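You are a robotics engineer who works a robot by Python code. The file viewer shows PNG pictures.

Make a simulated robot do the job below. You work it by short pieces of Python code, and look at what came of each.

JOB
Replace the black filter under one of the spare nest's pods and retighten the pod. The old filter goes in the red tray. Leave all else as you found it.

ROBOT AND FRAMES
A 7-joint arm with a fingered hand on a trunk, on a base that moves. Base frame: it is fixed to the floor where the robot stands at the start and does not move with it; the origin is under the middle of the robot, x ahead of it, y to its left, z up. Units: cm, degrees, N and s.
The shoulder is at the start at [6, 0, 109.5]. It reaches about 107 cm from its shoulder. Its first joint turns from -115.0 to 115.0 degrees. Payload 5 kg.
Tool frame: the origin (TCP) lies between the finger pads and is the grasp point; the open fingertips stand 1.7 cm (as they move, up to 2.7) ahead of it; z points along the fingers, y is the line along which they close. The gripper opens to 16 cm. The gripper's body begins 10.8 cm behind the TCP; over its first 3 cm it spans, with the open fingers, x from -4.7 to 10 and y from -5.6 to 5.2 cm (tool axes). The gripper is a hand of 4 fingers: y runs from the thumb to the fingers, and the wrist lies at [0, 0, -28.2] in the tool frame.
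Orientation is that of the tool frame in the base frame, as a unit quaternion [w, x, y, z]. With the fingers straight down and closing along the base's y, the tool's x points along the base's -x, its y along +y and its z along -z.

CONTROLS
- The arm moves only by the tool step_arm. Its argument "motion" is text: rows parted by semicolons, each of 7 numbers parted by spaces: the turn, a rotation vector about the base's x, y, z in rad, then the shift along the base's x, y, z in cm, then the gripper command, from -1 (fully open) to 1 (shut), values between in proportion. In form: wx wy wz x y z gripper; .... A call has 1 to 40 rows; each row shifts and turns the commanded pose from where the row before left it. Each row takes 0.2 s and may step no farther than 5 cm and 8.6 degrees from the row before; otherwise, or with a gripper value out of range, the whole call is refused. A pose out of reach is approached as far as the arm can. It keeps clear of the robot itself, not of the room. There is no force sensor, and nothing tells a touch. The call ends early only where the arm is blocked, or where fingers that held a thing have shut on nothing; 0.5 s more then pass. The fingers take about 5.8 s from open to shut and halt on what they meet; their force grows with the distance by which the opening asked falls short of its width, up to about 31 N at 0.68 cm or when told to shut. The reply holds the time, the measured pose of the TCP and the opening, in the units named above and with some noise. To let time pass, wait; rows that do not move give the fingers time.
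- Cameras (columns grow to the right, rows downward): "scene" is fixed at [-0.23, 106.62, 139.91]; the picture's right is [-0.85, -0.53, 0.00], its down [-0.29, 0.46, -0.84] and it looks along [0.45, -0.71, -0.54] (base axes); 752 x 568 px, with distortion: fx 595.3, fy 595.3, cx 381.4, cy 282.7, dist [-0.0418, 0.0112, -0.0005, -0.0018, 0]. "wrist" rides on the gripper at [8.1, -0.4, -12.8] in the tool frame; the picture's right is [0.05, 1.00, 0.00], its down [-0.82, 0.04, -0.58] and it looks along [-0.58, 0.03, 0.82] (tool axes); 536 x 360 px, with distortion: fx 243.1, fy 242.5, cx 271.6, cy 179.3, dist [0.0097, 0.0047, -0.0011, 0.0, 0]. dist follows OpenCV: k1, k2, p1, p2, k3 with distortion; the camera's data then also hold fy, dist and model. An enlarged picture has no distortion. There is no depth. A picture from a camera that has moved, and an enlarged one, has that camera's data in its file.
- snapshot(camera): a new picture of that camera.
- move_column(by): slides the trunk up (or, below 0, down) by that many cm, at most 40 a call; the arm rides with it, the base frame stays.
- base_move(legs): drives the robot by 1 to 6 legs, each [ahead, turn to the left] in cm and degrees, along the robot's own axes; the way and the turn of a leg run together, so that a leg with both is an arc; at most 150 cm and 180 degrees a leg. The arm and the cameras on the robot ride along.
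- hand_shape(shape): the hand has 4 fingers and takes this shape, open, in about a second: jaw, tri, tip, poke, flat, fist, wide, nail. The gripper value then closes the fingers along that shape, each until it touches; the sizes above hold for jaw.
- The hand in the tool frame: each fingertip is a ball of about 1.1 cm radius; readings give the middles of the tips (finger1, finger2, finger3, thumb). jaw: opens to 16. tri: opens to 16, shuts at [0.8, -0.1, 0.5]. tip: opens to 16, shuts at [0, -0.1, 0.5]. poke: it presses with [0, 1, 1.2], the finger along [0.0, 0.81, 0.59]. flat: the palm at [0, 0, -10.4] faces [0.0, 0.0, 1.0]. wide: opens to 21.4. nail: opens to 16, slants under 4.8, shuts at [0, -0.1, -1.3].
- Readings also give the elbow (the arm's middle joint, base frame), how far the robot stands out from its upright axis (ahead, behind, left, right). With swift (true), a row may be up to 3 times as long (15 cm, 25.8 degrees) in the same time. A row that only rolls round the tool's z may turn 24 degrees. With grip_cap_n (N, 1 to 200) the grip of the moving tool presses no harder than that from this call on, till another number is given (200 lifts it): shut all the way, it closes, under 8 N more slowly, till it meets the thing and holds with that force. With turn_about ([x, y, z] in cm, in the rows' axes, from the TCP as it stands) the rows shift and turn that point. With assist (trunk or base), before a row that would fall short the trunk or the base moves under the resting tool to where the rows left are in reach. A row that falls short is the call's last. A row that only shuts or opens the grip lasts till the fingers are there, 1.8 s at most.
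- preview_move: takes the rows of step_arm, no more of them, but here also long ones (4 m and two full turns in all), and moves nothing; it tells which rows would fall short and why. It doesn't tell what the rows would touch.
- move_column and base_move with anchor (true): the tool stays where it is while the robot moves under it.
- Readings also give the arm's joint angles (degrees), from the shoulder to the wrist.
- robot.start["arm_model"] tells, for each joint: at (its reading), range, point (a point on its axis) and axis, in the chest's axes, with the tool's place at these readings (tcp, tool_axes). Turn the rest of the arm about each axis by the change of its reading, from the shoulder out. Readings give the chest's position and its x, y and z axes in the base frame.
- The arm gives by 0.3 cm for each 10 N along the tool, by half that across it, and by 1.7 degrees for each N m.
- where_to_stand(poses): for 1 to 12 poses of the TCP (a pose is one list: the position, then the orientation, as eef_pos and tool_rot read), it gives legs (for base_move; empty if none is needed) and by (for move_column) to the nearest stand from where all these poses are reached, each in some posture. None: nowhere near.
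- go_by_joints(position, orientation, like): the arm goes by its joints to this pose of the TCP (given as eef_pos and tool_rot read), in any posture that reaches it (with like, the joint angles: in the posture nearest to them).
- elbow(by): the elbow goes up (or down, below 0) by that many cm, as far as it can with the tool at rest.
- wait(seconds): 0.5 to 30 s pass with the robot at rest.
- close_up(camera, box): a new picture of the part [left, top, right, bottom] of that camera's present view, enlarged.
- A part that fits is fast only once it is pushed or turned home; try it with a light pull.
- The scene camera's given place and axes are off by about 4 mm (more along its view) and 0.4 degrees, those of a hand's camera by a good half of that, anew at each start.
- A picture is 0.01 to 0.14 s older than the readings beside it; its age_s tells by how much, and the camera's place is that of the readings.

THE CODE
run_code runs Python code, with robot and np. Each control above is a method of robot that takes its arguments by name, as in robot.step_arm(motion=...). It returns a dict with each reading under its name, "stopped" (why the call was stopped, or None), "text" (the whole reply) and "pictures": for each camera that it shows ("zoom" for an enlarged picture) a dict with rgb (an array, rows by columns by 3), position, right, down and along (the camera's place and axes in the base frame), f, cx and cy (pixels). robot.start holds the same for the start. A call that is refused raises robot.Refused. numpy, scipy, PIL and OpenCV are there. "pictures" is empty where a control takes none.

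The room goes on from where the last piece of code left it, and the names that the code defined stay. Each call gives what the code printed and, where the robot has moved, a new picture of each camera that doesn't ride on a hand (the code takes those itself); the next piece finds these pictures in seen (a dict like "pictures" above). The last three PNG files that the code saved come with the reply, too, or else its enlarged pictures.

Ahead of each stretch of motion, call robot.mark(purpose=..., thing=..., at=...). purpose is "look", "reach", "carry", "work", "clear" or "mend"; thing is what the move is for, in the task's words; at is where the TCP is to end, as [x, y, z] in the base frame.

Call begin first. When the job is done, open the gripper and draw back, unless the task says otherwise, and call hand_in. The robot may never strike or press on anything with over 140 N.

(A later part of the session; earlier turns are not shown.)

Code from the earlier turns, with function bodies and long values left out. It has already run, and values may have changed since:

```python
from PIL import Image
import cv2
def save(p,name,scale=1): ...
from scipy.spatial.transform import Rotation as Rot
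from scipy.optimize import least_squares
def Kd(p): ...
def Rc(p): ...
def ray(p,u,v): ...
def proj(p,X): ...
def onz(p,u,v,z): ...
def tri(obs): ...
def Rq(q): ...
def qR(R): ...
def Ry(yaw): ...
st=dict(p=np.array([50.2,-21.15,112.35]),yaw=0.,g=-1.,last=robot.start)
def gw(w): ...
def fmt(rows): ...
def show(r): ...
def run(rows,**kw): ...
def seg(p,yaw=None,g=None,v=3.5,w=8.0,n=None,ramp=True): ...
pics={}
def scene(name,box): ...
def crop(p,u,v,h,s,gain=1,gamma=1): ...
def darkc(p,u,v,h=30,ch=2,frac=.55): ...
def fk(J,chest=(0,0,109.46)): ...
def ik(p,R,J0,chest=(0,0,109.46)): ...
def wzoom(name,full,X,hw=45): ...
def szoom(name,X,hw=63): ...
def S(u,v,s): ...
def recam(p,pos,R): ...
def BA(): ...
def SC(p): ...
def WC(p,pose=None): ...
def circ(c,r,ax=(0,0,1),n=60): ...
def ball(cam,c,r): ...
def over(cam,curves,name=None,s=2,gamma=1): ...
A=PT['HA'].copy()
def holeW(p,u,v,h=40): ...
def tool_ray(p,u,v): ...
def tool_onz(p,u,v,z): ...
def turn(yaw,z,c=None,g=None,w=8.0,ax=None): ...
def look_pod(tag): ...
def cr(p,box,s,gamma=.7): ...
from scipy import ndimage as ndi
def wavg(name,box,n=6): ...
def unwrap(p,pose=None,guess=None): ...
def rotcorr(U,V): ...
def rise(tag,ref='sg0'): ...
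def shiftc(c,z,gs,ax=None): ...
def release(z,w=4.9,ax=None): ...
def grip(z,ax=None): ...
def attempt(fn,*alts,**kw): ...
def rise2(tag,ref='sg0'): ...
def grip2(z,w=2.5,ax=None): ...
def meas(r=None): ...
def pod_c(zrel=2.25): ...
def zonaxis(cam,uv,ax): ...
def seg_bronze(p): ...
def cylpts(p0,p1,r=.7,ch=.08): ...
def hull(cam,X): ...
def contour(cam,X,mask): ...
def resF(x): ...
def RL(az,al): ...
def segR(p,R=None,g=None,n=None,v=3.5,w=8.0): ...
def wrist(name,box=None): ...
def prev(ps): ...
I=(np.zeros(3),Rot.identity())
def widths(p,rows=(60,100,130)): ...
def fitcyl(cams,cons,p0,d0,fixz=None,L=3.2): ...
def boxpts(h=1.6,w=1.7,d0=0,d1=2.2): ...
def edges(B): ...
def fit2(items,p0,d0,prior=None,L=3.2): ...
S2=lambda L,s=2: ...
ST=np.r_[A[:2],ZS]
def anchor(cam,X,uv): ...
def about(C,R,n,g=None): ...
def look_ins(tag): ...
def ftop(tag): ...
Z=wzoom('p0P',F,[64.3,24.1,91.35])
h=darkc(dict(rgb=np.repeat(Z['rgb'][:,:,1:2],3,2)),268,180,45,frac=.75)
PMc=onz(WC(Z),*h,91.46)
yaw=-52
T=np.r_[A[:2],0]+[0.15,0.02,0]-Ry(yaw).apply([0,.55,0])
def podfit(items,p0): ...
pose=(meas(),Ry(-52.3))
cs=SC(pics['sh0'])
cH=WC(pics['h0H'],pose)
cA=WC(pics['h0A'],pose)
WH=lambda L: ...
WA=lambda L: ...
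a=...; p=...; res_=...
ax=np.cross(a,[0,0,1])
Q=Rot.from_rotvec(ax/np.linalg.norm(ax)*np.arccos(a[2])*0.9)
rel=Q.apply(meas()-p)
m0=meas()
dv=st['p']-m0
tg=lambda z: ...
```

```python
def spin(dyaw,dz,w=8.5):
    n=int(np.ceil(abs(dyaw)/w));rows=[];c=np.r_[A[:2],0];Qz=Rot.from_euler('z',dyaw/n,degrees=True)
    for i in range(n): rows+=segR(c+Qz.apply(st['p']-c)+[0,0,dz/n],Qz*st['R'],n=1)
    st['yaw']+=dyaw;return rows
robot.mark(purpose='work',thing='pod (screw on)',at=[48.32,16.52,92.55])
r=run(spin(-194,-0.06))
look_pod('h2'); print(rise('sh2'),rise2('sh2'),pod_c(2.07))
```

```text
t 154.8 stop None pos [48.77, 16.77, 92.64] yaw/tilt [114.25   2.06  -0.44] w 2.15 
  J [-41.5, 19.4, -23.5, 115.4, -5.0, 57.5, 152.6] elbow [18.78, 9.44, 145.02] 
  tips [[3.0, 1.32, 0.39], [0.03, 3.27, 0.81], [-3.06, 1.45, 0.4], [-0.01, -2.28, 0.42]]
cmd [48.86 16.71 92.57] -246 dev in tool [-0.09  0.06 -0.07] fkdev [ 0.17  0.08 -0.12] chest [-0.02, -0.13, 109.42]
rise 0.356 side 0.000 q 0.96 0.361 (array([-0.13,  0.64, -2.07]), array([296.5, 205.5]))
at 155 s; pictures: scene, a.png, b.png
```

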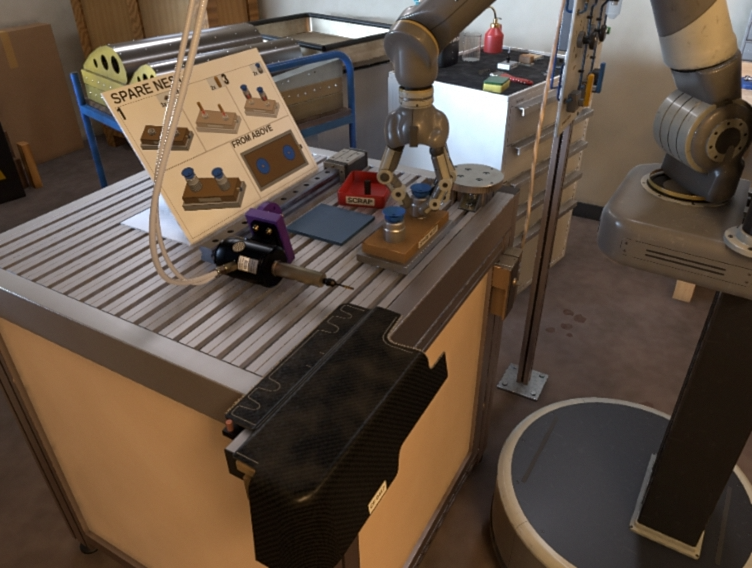

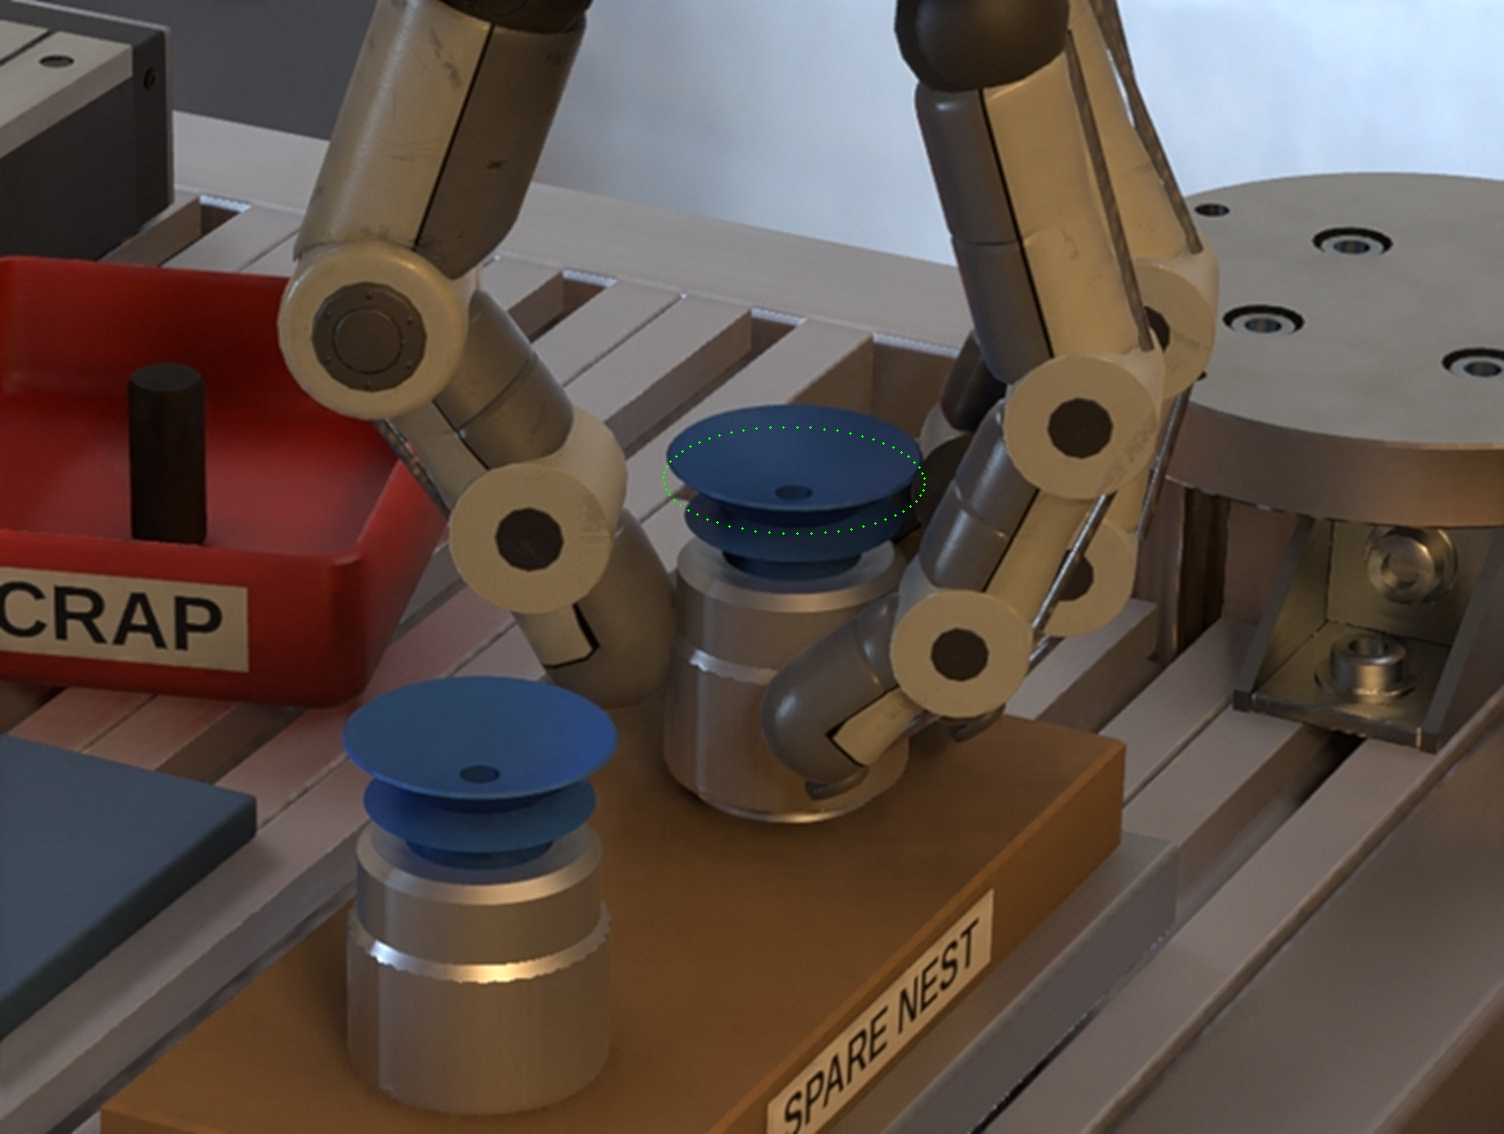

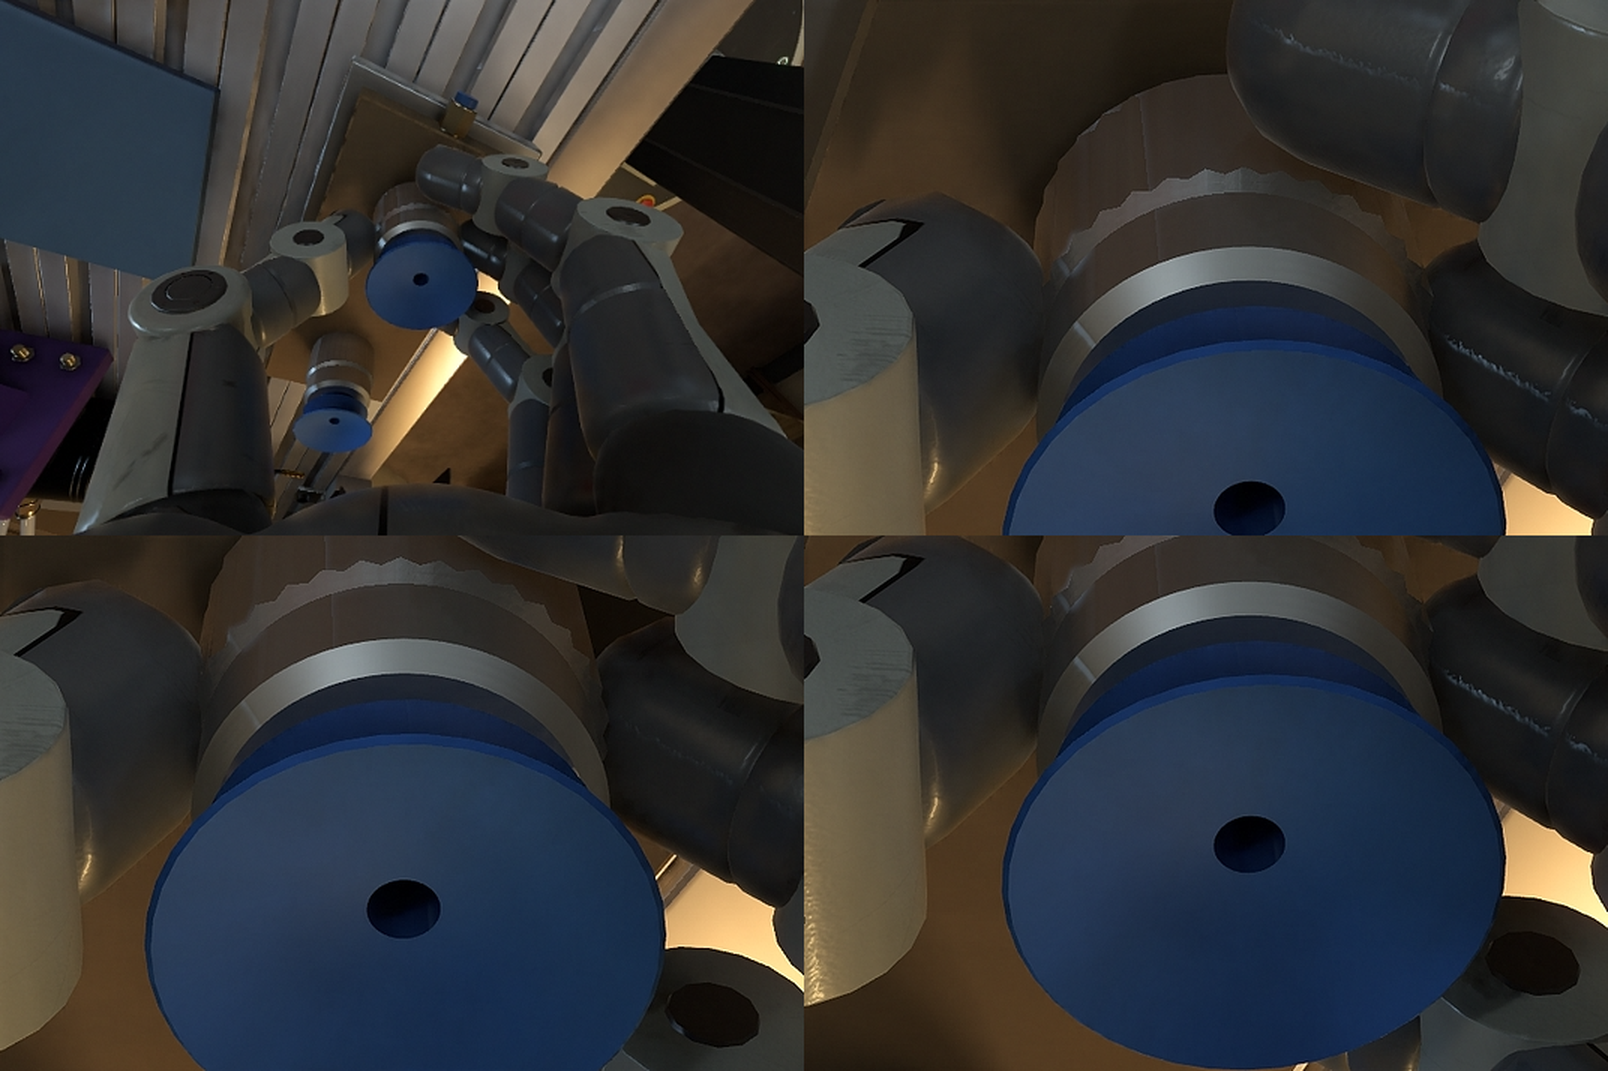

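```python
def stroke(z,tag,first=False):
    robot.mark(purpose='work',thing='pod (screw on)',at=[48.32,16.52,round(z-.14,2)])
    if first:
        rows=segR([*A[:2],92.55],Ry(st['yaw']),g=gw(4.0),n=3); st['R']=None; st['c']=np.zeros(2)
        rows+=seg(st['p'],g=gw(4.9),n=1)
    else: rows=release(st['p'][2])
    rows+=turn(96,st['p'][2],w=23.7)+seg([*A[:2],z],g=gw(4.4),n=1)+seg(st['p'],g=gw(3.8),n=1)+shiftc([0,0.7],z,[gw(1.8)]*4)
    r=run(rows); assert r['stopped'] is None
    print(' dev',Ry(st['yaw']).inv().apply(meas()-st['p']),pod_c(2.4))
    r=run(turn(-246,z-0.15,w=8.56)); assert r['stopped'] is None
    look_pod(tag); print(rise('s'+tag),rise2('s'+tag),pod_c(2.4))
stroke(92.35,'h3',True)
if abs(rise2('sh3')-0.217)<0.05: stroke(92.2,'h4')
```

```text
t 161.2 stop None pos [48.98, 16.66, 92.38] yaw/tilt [96.16  0.57  0.05] w 2.56 
  J [9.7, 20.8, 35.5, 116.7, -30.7, 55.6, -165.9] elbow [22.85, -0.54, 144.57] 
  tips [[3.0, 1.1, 0.1], [0.02, 3.34, 0.67], [-3.0, 1.1, 0.18], [-0.06, -2.2, 0.27]]
 dev [-0.03  0.01 -0.02] (array([ 0.02,  0.77, -2.4 ]), array([308.6, 212.4]))
t 169.7 stop None pos [48.84, 16.8, 92.39] yaw/tilt [114.24   0.25  -0.38] w 2.3 
  J [-41.8, 18.6, -23.1, 117.0, -4.7, 54.3, 154.5] elbow [18.75, 9.61, 144.71] 
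  tips [[3.02, 1.22, 0.28], [0.0, 3.32, 0.81], [-3.01, 1.25, 0.28], [0.03, -2.31, 0.43]]
cmd [48.96 16.8  92.2 ] -246.0 dev in tool [-0.05  0.11 -0.19] fkdev [ 0.04  0.16 -0.18] chest [0.0, -0.11, 109.42]
rise 0.221 side 0.004 q 0.96 0.224 (array([ 0.12,  0.68, -2.4 ]), array([301.9, 205.4]))
t 176.3 stop None pos [48.97, 16.45, 92.33] yaw/tilt [96.16  0.48 -0.19] w 2.51 
  J [10.6, 21.0, 36.6, 116.8, -31.5, 55.9, -165.3] elbow [23.09, -1.01, 144.5] 
  tips [[2.96, 0.89, 0.13], [0.08, 3.19, 0.66], [-2.95, 0.85, 0.2], [-0.04, -2.22, 0.25]]
 dev [ 0.12  0.09 -0.12] (array([ 0.09,  0.69, -2.4 ]), array([302.9, 207.7]))
t 184.8 stop None pos [48.88, 16.78, 92.44] yaw/tilt [113.92   0.48  -0.1 ] w 2.17 
  J [-40.8, 18.6, -22.2, 116.8, -4.9, 54.6, 154.7] elbow [18.96, 9.25, 144.81] 
  tips [[3.05, 1.26, 0.29], [0.0, 3.19, 0.86], [-3.09, 1.13, 0.43], [0.11, -2.29, 0.41]]
cmd [48.96 16.8  92.05] -246.0 dev in tool [-0.01  0.08 -0.39] fkdev [ 0.1   0.17 -0.36] chest [-0.03, -0.13, 109.42]
rise 0.072 side -0.008 q 0.95 0.081 (array([ 0.19,  0.62, -2.4 ]), array([297.5, 200.9]))
at 185 s; pictures: scene, a.png, b.png
```

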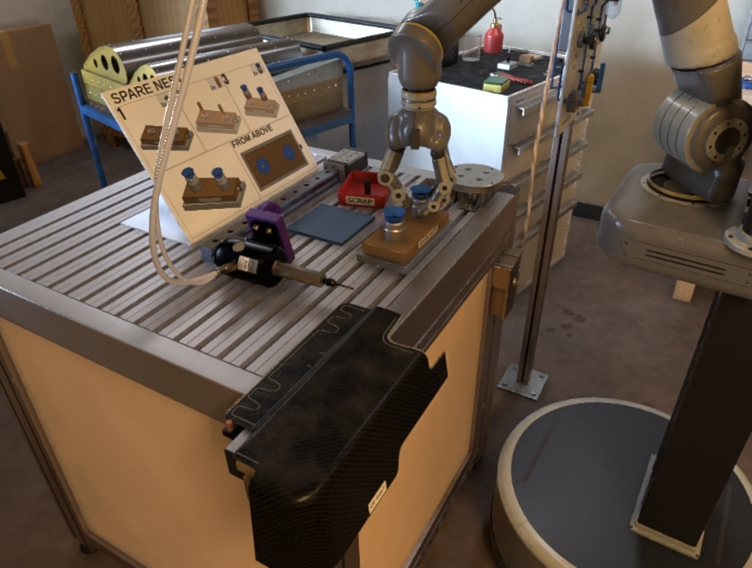

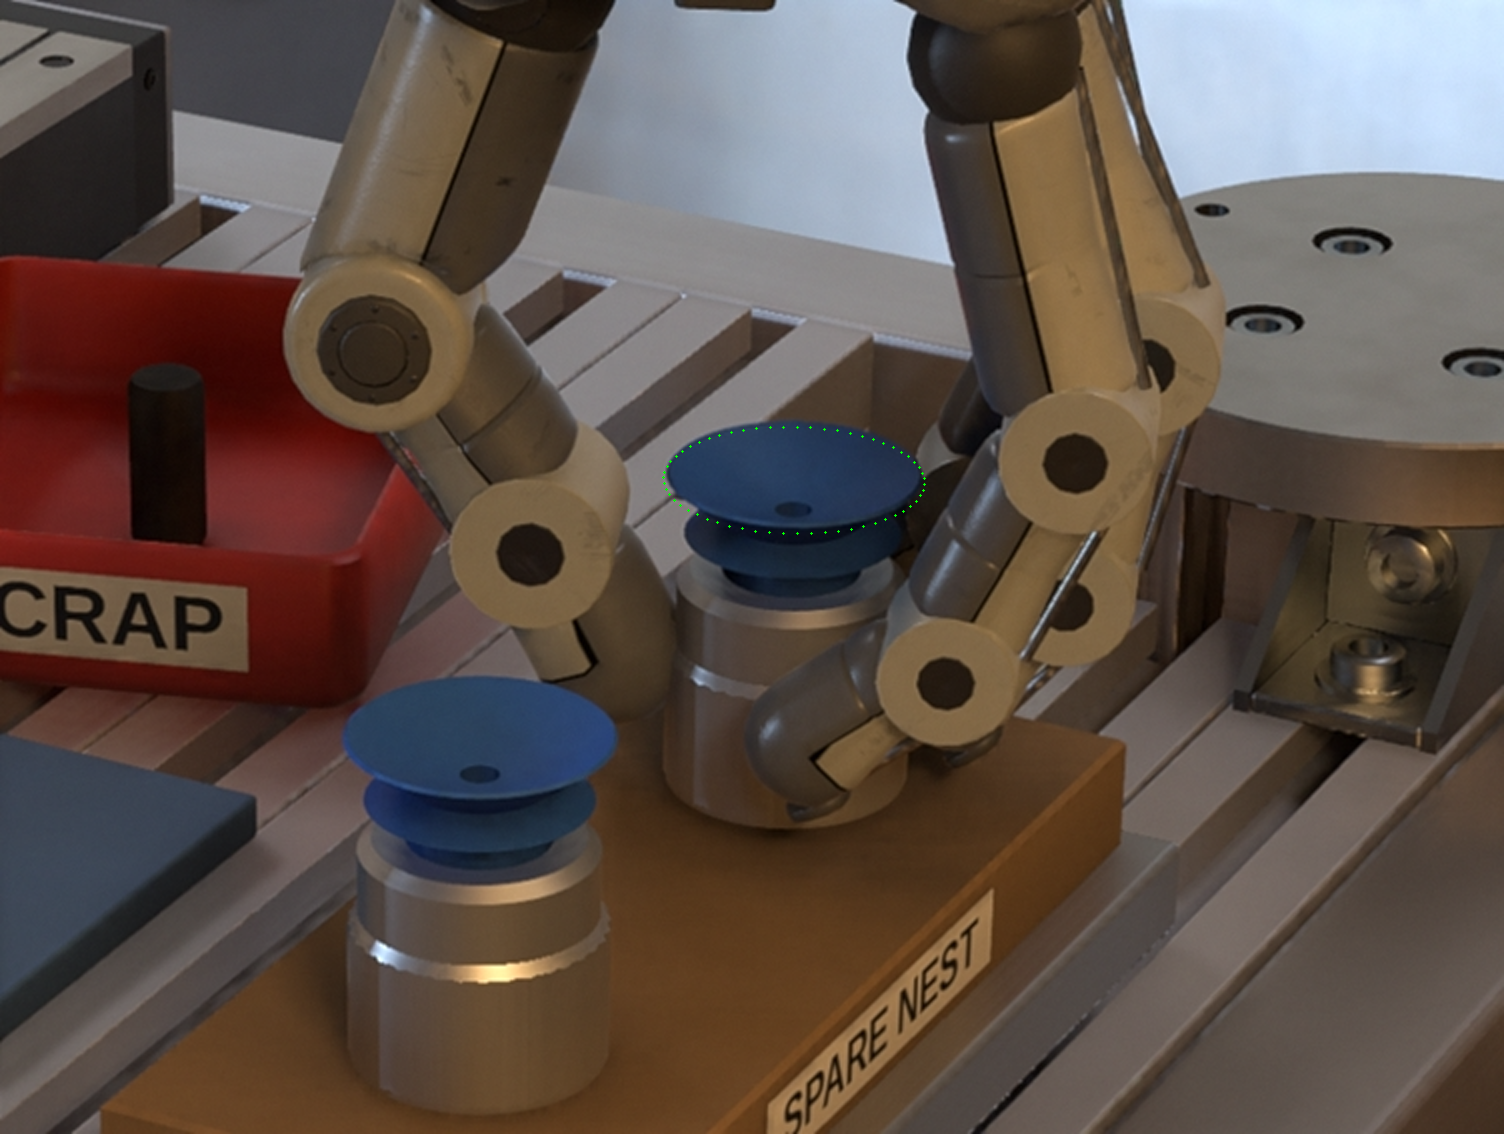

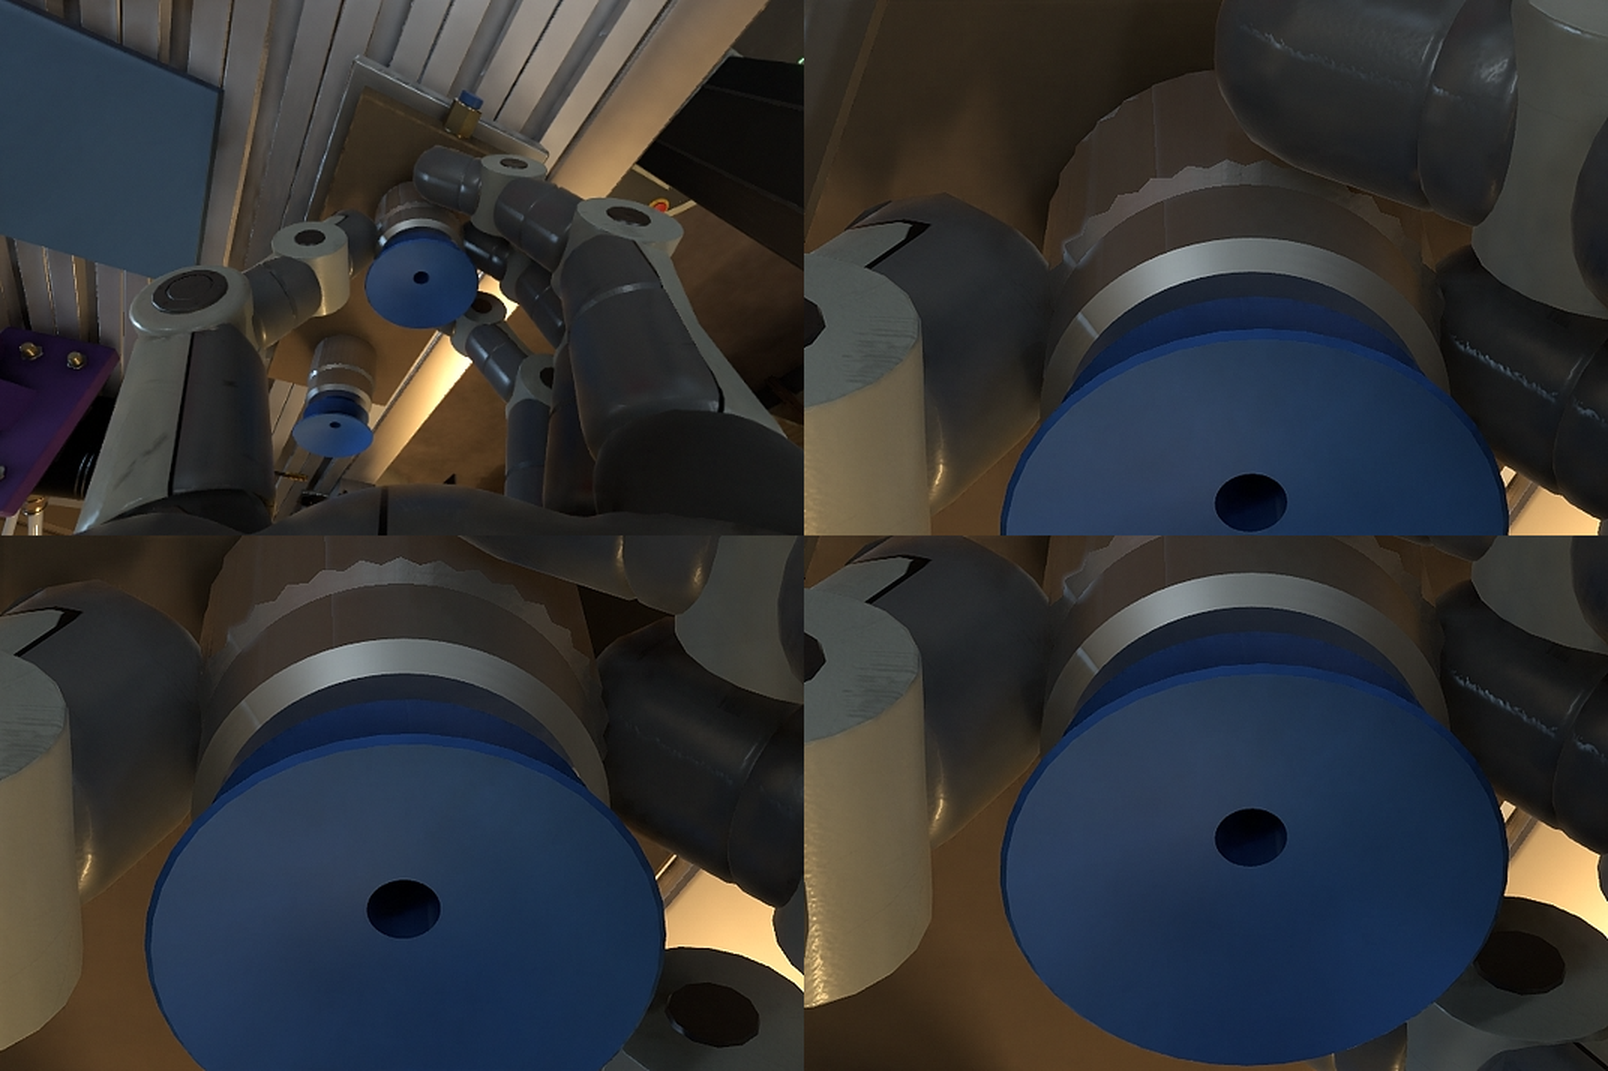

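```python
robot.mark(purpose='work',thing='pod (tighten)',at=[48.32,16.52,92.0])
r=run(release(92.05)+turn(96,92.05,w=23.7))
dv=meas()-st['p']; print('free',dv); st['p']=st['p']+dv*[0.5,0.5,0.9]
r=run(seg([*A[:2],92.05],g=gw(4.4),n=1)+seg(st['p'],g=gw(3.8),n=1)+shiftc([0,0.85],92.05,[1]*6))
c,_=pod_c(2.42); print(' dev',Ry(st['yaw']).inv().apply(meas()-st['p']),c)
r=run(turn(79,92.04,c=[0,np.clip(c[1],.6,1.2)],w=8.5)+turn(-62,91.98,w=8.5))
look_pod('h5'); print(rise('sh5'),rise2('sh5'),pod_c(2.4))
```

```text
t 189.7 stop None pos [48.4, 16.51, 92.39] yaw/tilt [96.24 -0.09 -0.08] w 4.95 
  J [11.6, 20.2, 37.7, 118.2, -31.4, 54.7, -164.6] elbow [22.32, -1.08, 144.72] 
  tips [[3.01, 3.5, 0.73], [-0.01, 3.45, 0.66], [-3.03, 3.37, 0.58], [-0.01, -3.67, 0.33]]
free [ 0.06 -0.05  0.29]
t 192.2 stop None pos [49.05, 16.58, 92.1] yaw/tilt [95.84  0.64 -0.19] w 2.5 
  J [11.0, 21.7, 37.2, 116.6, -32.2, 55.9, -164.6] elbow [23.59, -1.01, 143.87] 
  tips [[3.02, 0.95, 0.12], [0.01, 3.3, 0.69], [-3.05, 0.99, 0.05], [-0.02, -2.18, 0.25]]
 dev [ 0.02  0.16 -0.02] [ 0.04  0.76 -2.42]
t 196.4 stop None pos [47.56, 16.06, 92.14] yaw/tilt [-62.26  -0.43   0.27] w 2.25 
  J [-12.2, 15.8, 9.9, 120.1, -17.2, 51.3, -17.0] elbow [19.52, 3.8, 145.6] 
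  tips [[3.05, 0.69, 0.06], [0.01, 3.3, 0.69], [-3.0, 0.82, 0.09], [-0.02, -2.18, 0.25]]
cmd [47.65 16.16 91.98] -62.0 dev in tool [-0.05 -0.12 -0.16] fkdev [-0.16 -0.04 -0.11] chest [0.03, -0.12, 109.42]
rise 0.013 side -0.008 q 0.97 0.018 (array([ 0.05,  0.73, -2.4 ]), array([305.9, 210.2]))
at 196 s; pictures: scene, a.png, b.png
```

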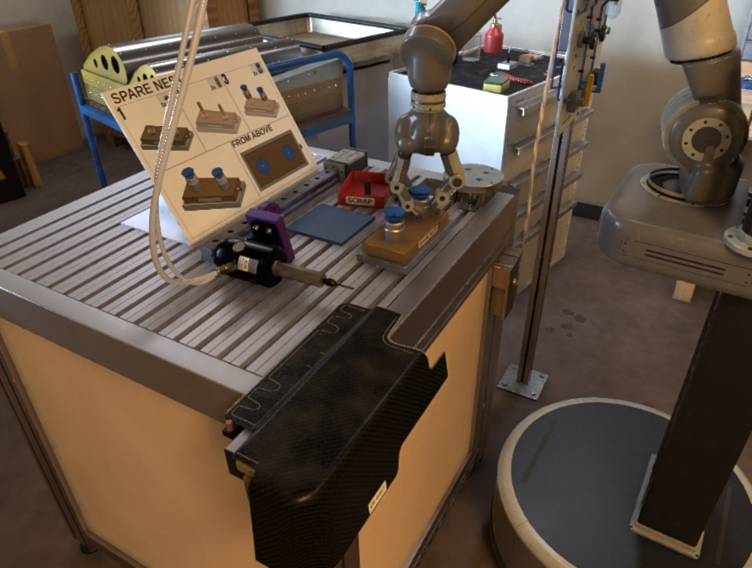

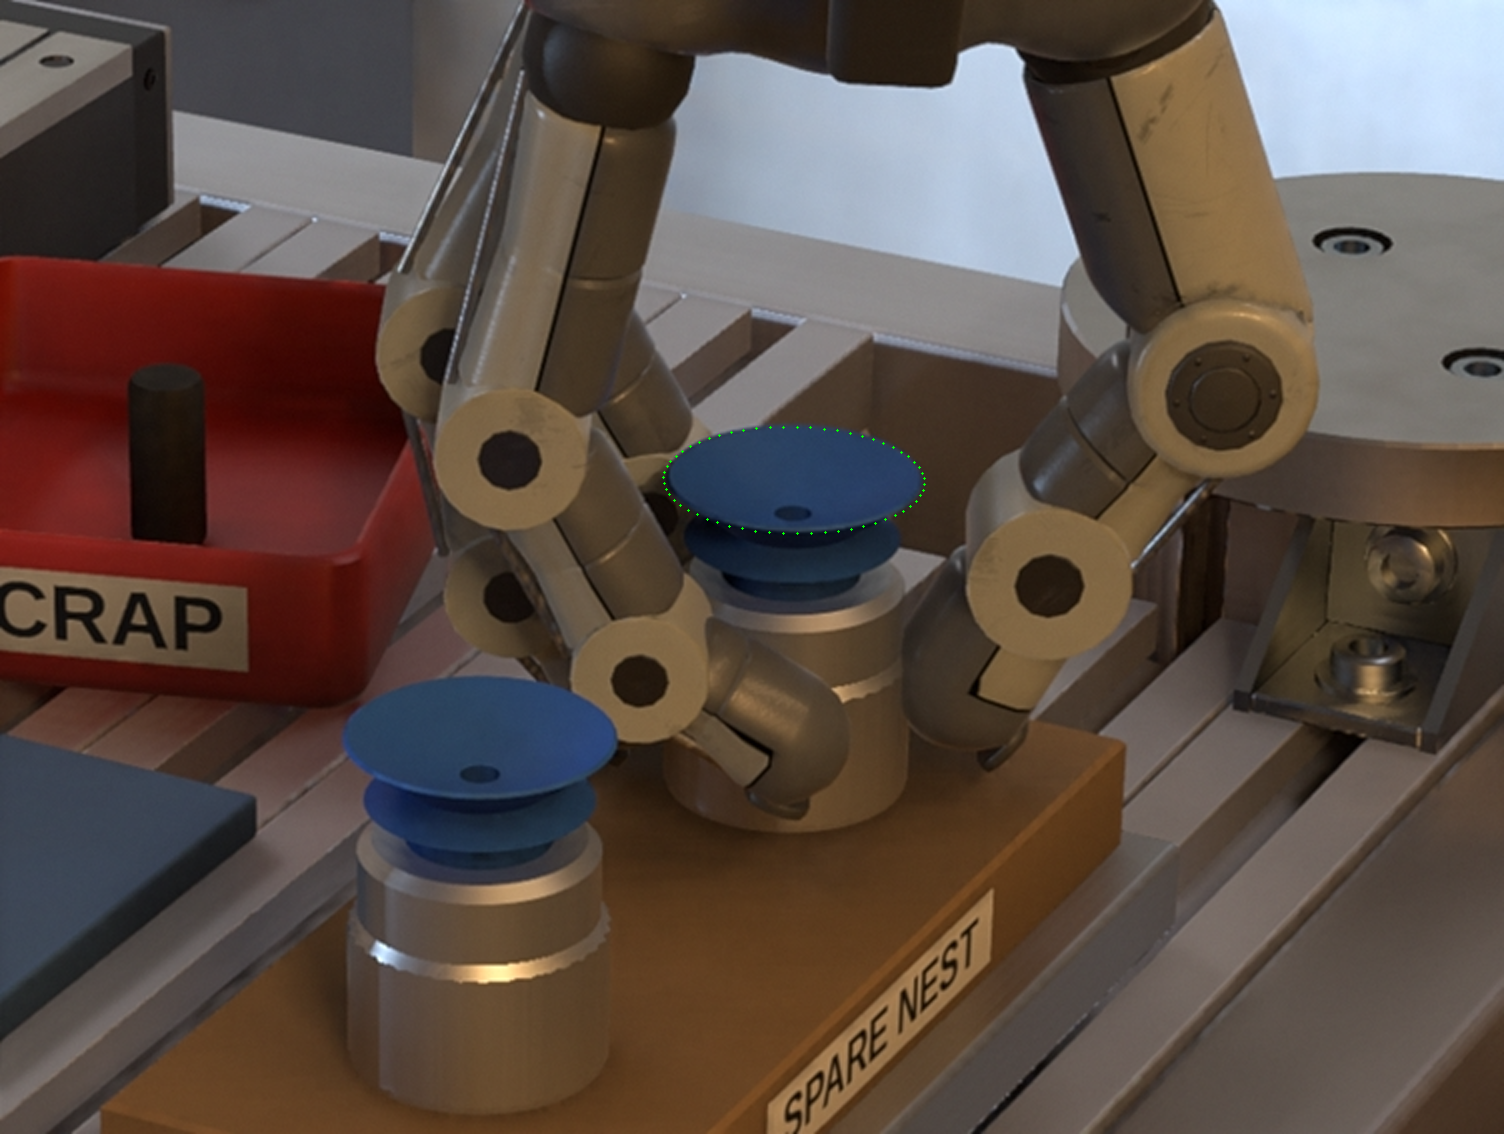

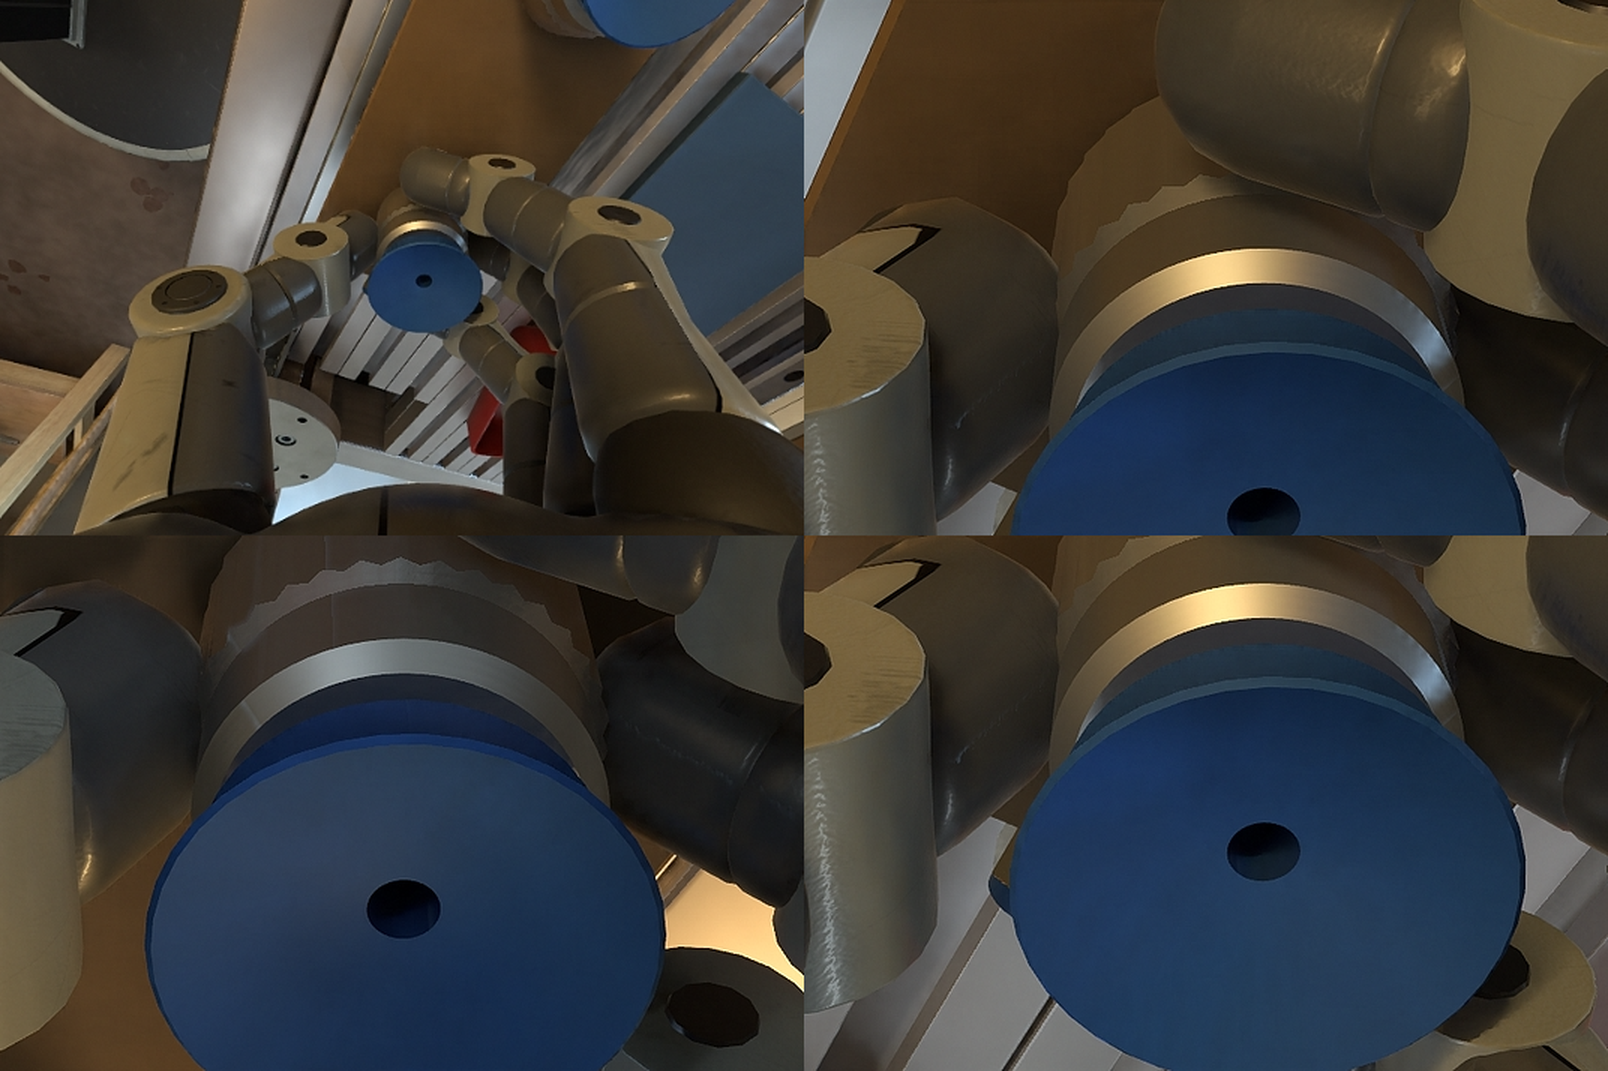

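```python
def phase(tag,N=36,lo=-52,hi=-14):
    p=pics[tag+'A'];H=pics[tag+'H'];im=np.asarray(H['rgb']).astype(float)
    sub=ndi.gaussian_filter(np.log(im[...,2]+5),9)-ndi.gaussian_filter(np.log(im[...,2]+5),28); sub=sub[140:250,200:370]
    v,u=np.unravel_index(sub.argmin(),sub.shape);h=darkc(dict(rgb=np.repeat(im[:,:,1:2],3,2)),u+200,v+140,45,frac=.78);c=tool_onz(H,*h,-2.35)
    th=np.radians(np.arange(-70,20,.25))[None];rr=np.linspace(1.7,2.15,60)[:,None]
    X=np.stack([c[0]+rr*np.cos(th),c[1]+rr*np.sin(th),c[2]+2.33+0*rr*th],-1);uv=proj(WC(p,I),X.reshape(-1,3)).reshape(60,-1,2).astype(np.float32)
    U=cv2.remap(np.asarray(p['rgb']).astype(np.float32),uv[...,0],uv[...,1],cv2.INTER_CUBIC)
    U=np.log(np.clip(U,1,None));U=U-ndi.gaussian_filter(U,(40,30,0));return np.clip(128+U*500,0,255).astype(np.uint8)
def strips(tags,name='c.png'):
    im=cv2.resize(np.vstack([phase(t) for t in tags]),None,fx=4,fy=3,interpolation=cv2.INTER_CUBIC)
    for k in range(0,90,10): im[:,k*16]=(0,255,0)
    Image.fromarray(im).save(name)
r=run(turn(-97,91.97,w=7)); look_pod('h6'); print(rise('sh6'),rise2('sh6'))
r=run(turn(-122,91.96,w=5)); look_pod('h7'); print(rise('sh7'),rise2('sh7'))
strips(['g1','g3','h5','h6','h7'])
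```

```text
t 197.8 stop None pos [47.57, 16.6, 92.14] yaw/tilt [-96.97  -0.25   0.07] w 2.24 
  J [-17.9, 15.7, 4.2, 119.9, -15.2, 51.4, 16.7] elbow [19.67, 4.86, 145.56] 
  tips [[3.05, 0.69, 0.06], [0.01, 3.3, 0.69], [-3.0, 0.82, 0.09], [0.04, -2.16, 0.3]]
cmd [47.56 16.61 91.97] -97.0 dev in tool [-0.01  0.01 -0.17] fkdev [-0.21  0.09 -0.17] chest [0.02, -0.13, 109.42]
rise -0.004 side -0.004 q 0.96 0.007
t 199.1 stop None pos [47.59, 16.79, 92.05] yaw/tilt [-121.18   -0.47   -0.13] w 2.22 
  J [-22.1, 15.9, 0.2, 119.6, -14.1, 51.4, 40.3] elbow [19.28, 5.38, 145.61] 
  tips [[3.05, 0.69, 0.06], [0.01, 3.3, 0.69], [-3.0, 0.82, 0.09], [0.04, -2.16, 0.3]]
cmd [47.67 16.92 91.96] -122.0 dev in tool [-0.15 -0.   -0.09] fkdev [-0.13  0.08 -0.15] chest [0.0, -0.13, 109.42]
rise -0.008 side 0.004 q 0.97 -0.018
at 199 s; pictures: scene, a.png, b.png, c.png
```

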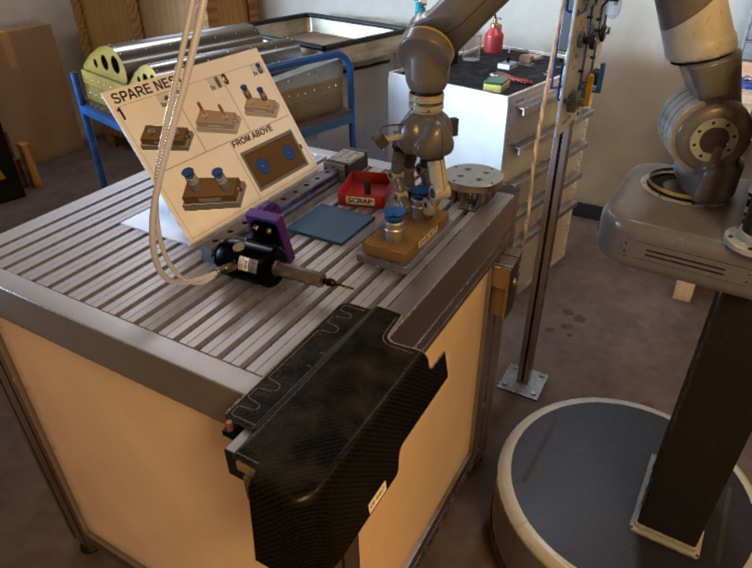

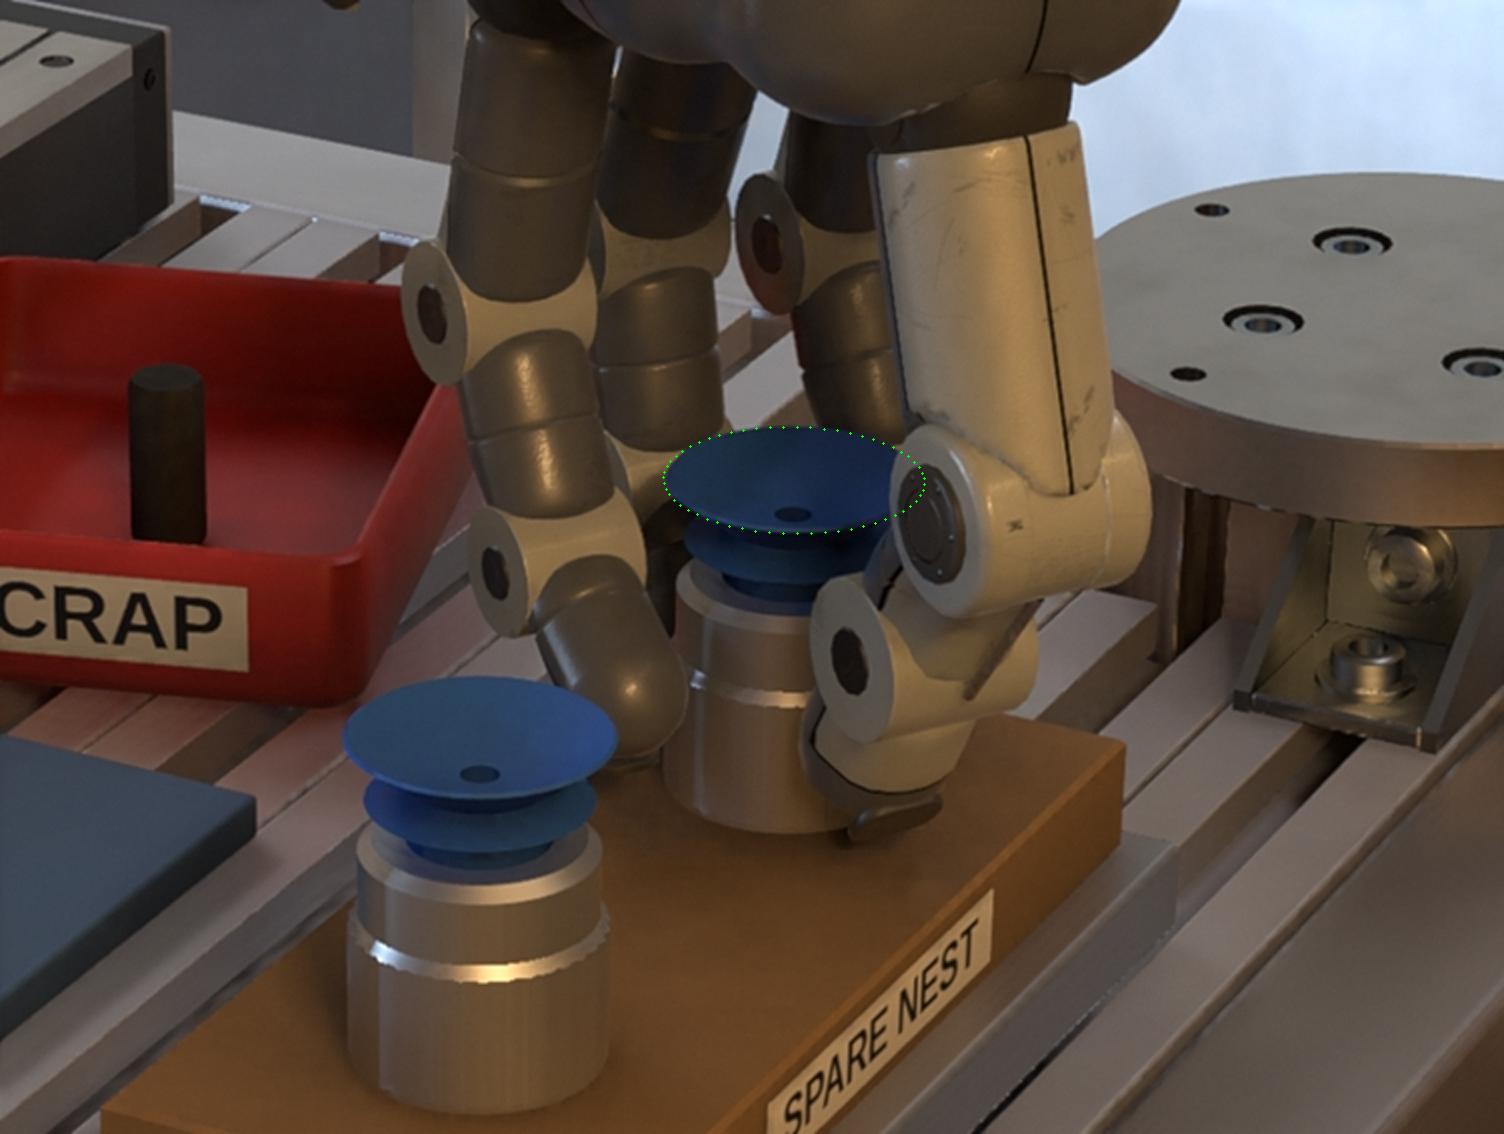

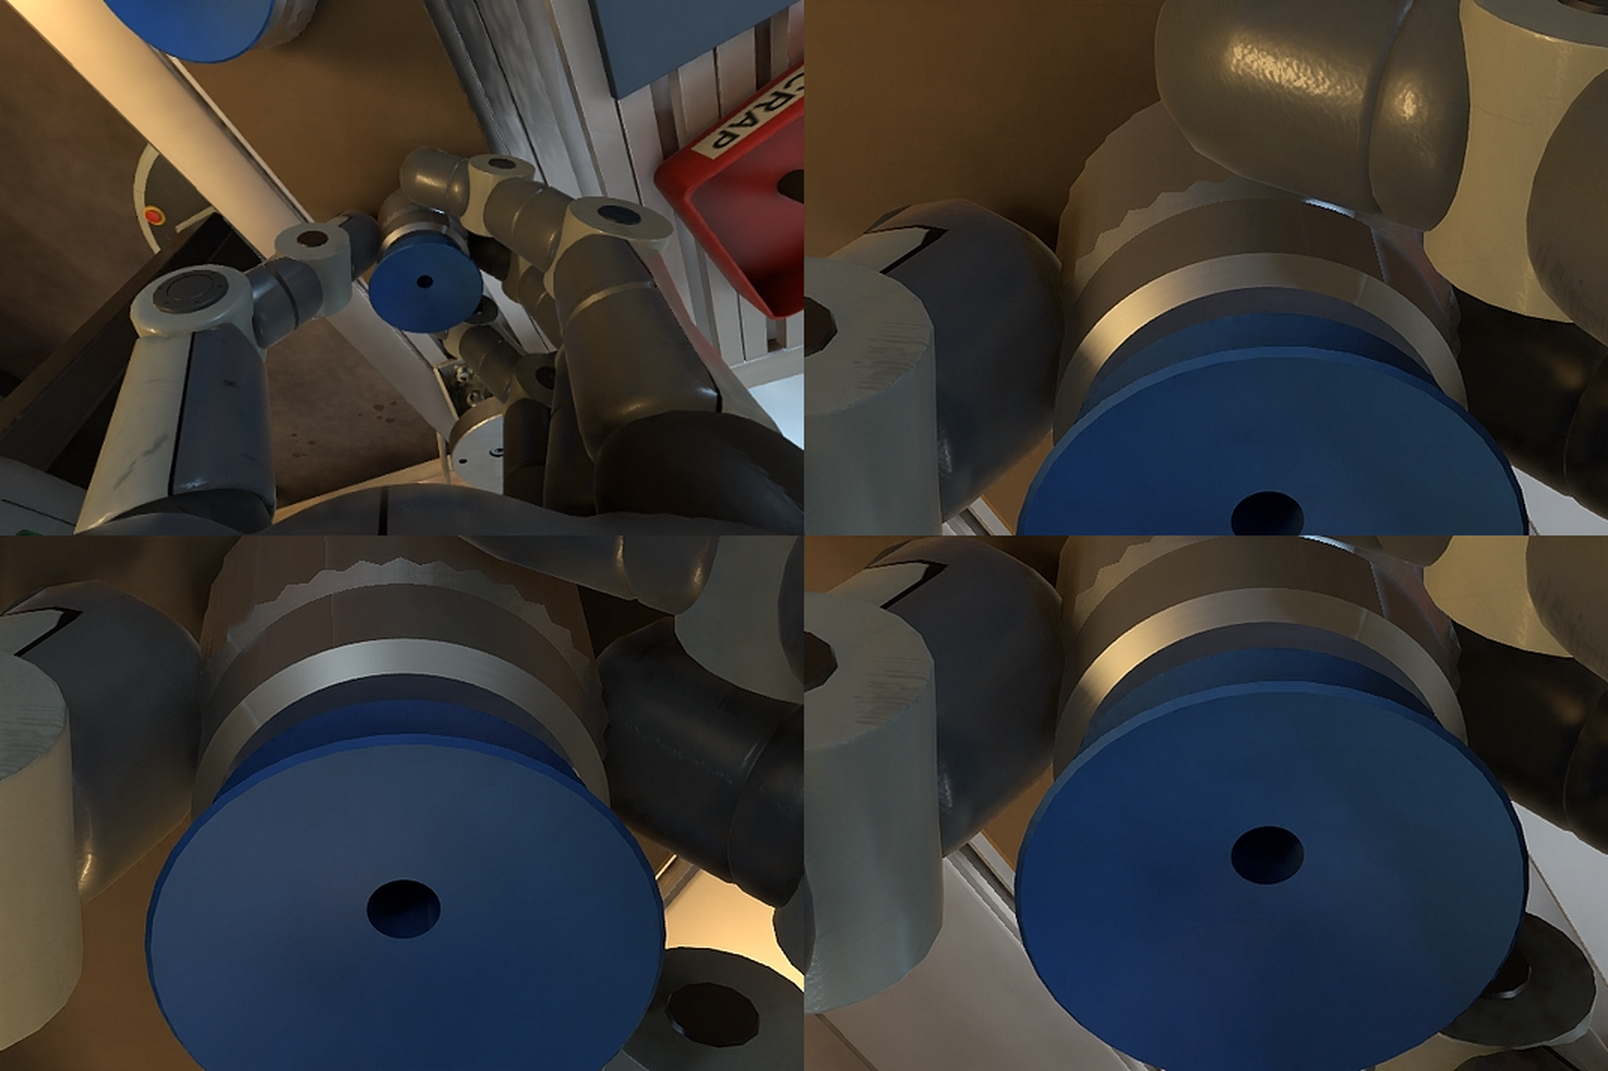

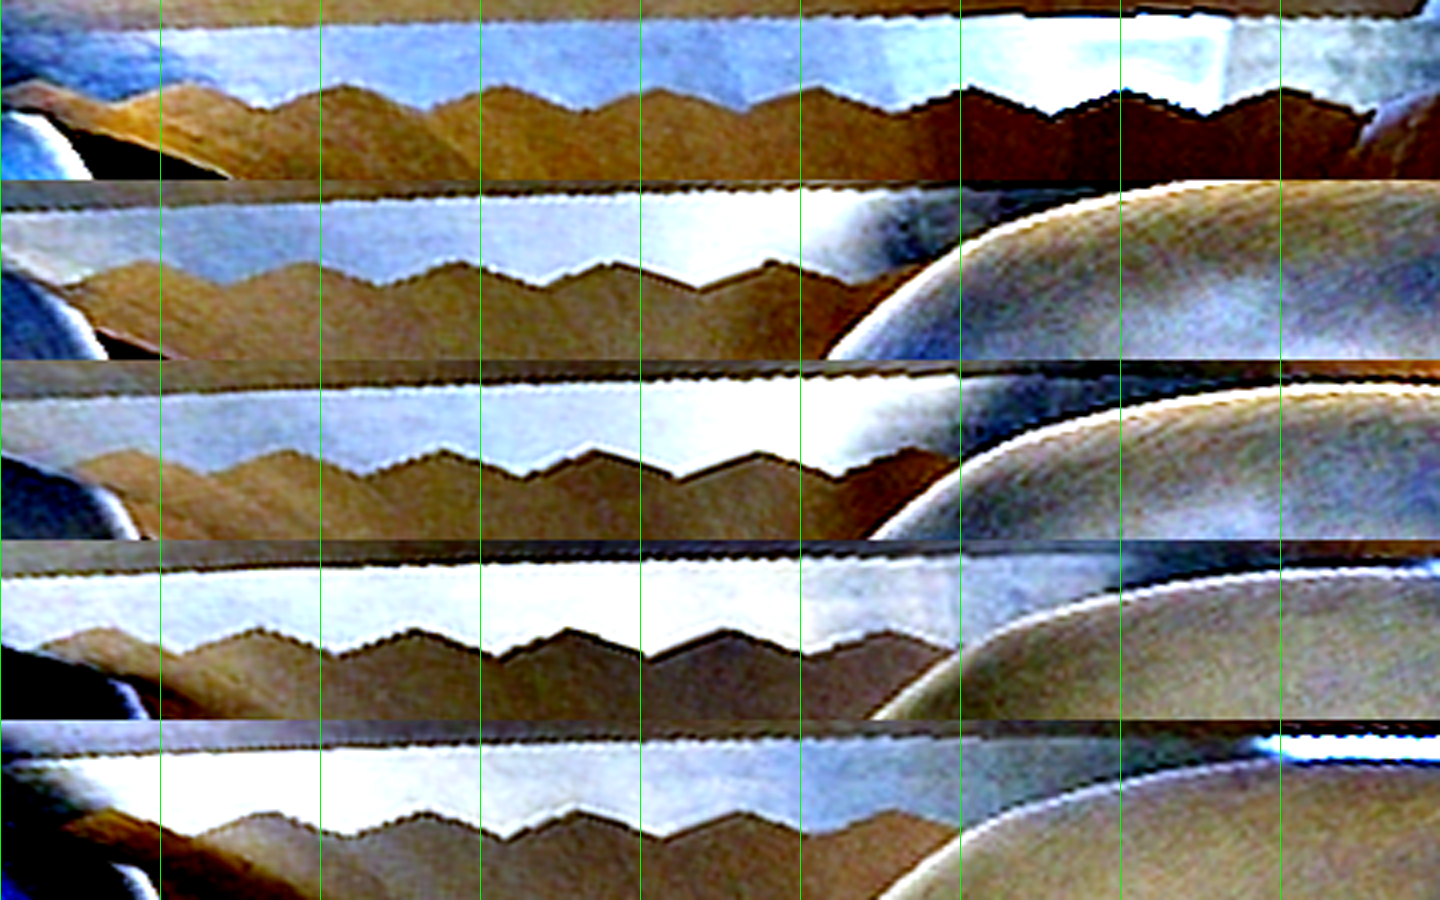

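```python
r=run(turn(-137,91.96,w=5)); look_pod('h8'); print(rise('sh8'),rise2('sh8'))
strips(['h5','h6','h7','h8'])
Image.fromarray(np.vstack([cr(pics[t],(325,325,425,365),10,.8) for t in('sh6','sh7','sh8')])).save('b.png')
```

```text
t 200.1 stop None pos [47.97, 17.3, 92.07] yaw/tilt [-136.21   -0.15   -0.06] w 2.13 
  J [-24.2, 16.4, -2.1, 118.8, -12.9, 52.1, 54.0] elbow [19.52, 6.1, 145.31] 
  tips [[3.05, 0.69, 0.06], [-0.01, 3.4, 0.79], [-2.97, 0.8, 0.21], [-0.02, -2.13, 0.4]]
cmd [47.8  17.07 91.96] -137.0 dev in tool [ 0.28 -0.05 -0.11] fkdev [ 0.22  0.02 -0.23] chest [0.1, 0.01, 109.46]
rise 0.420 side -0.059 q 0.47 -0.039
at 200 s; pictures: scene, a.png, c.png, b.png
```

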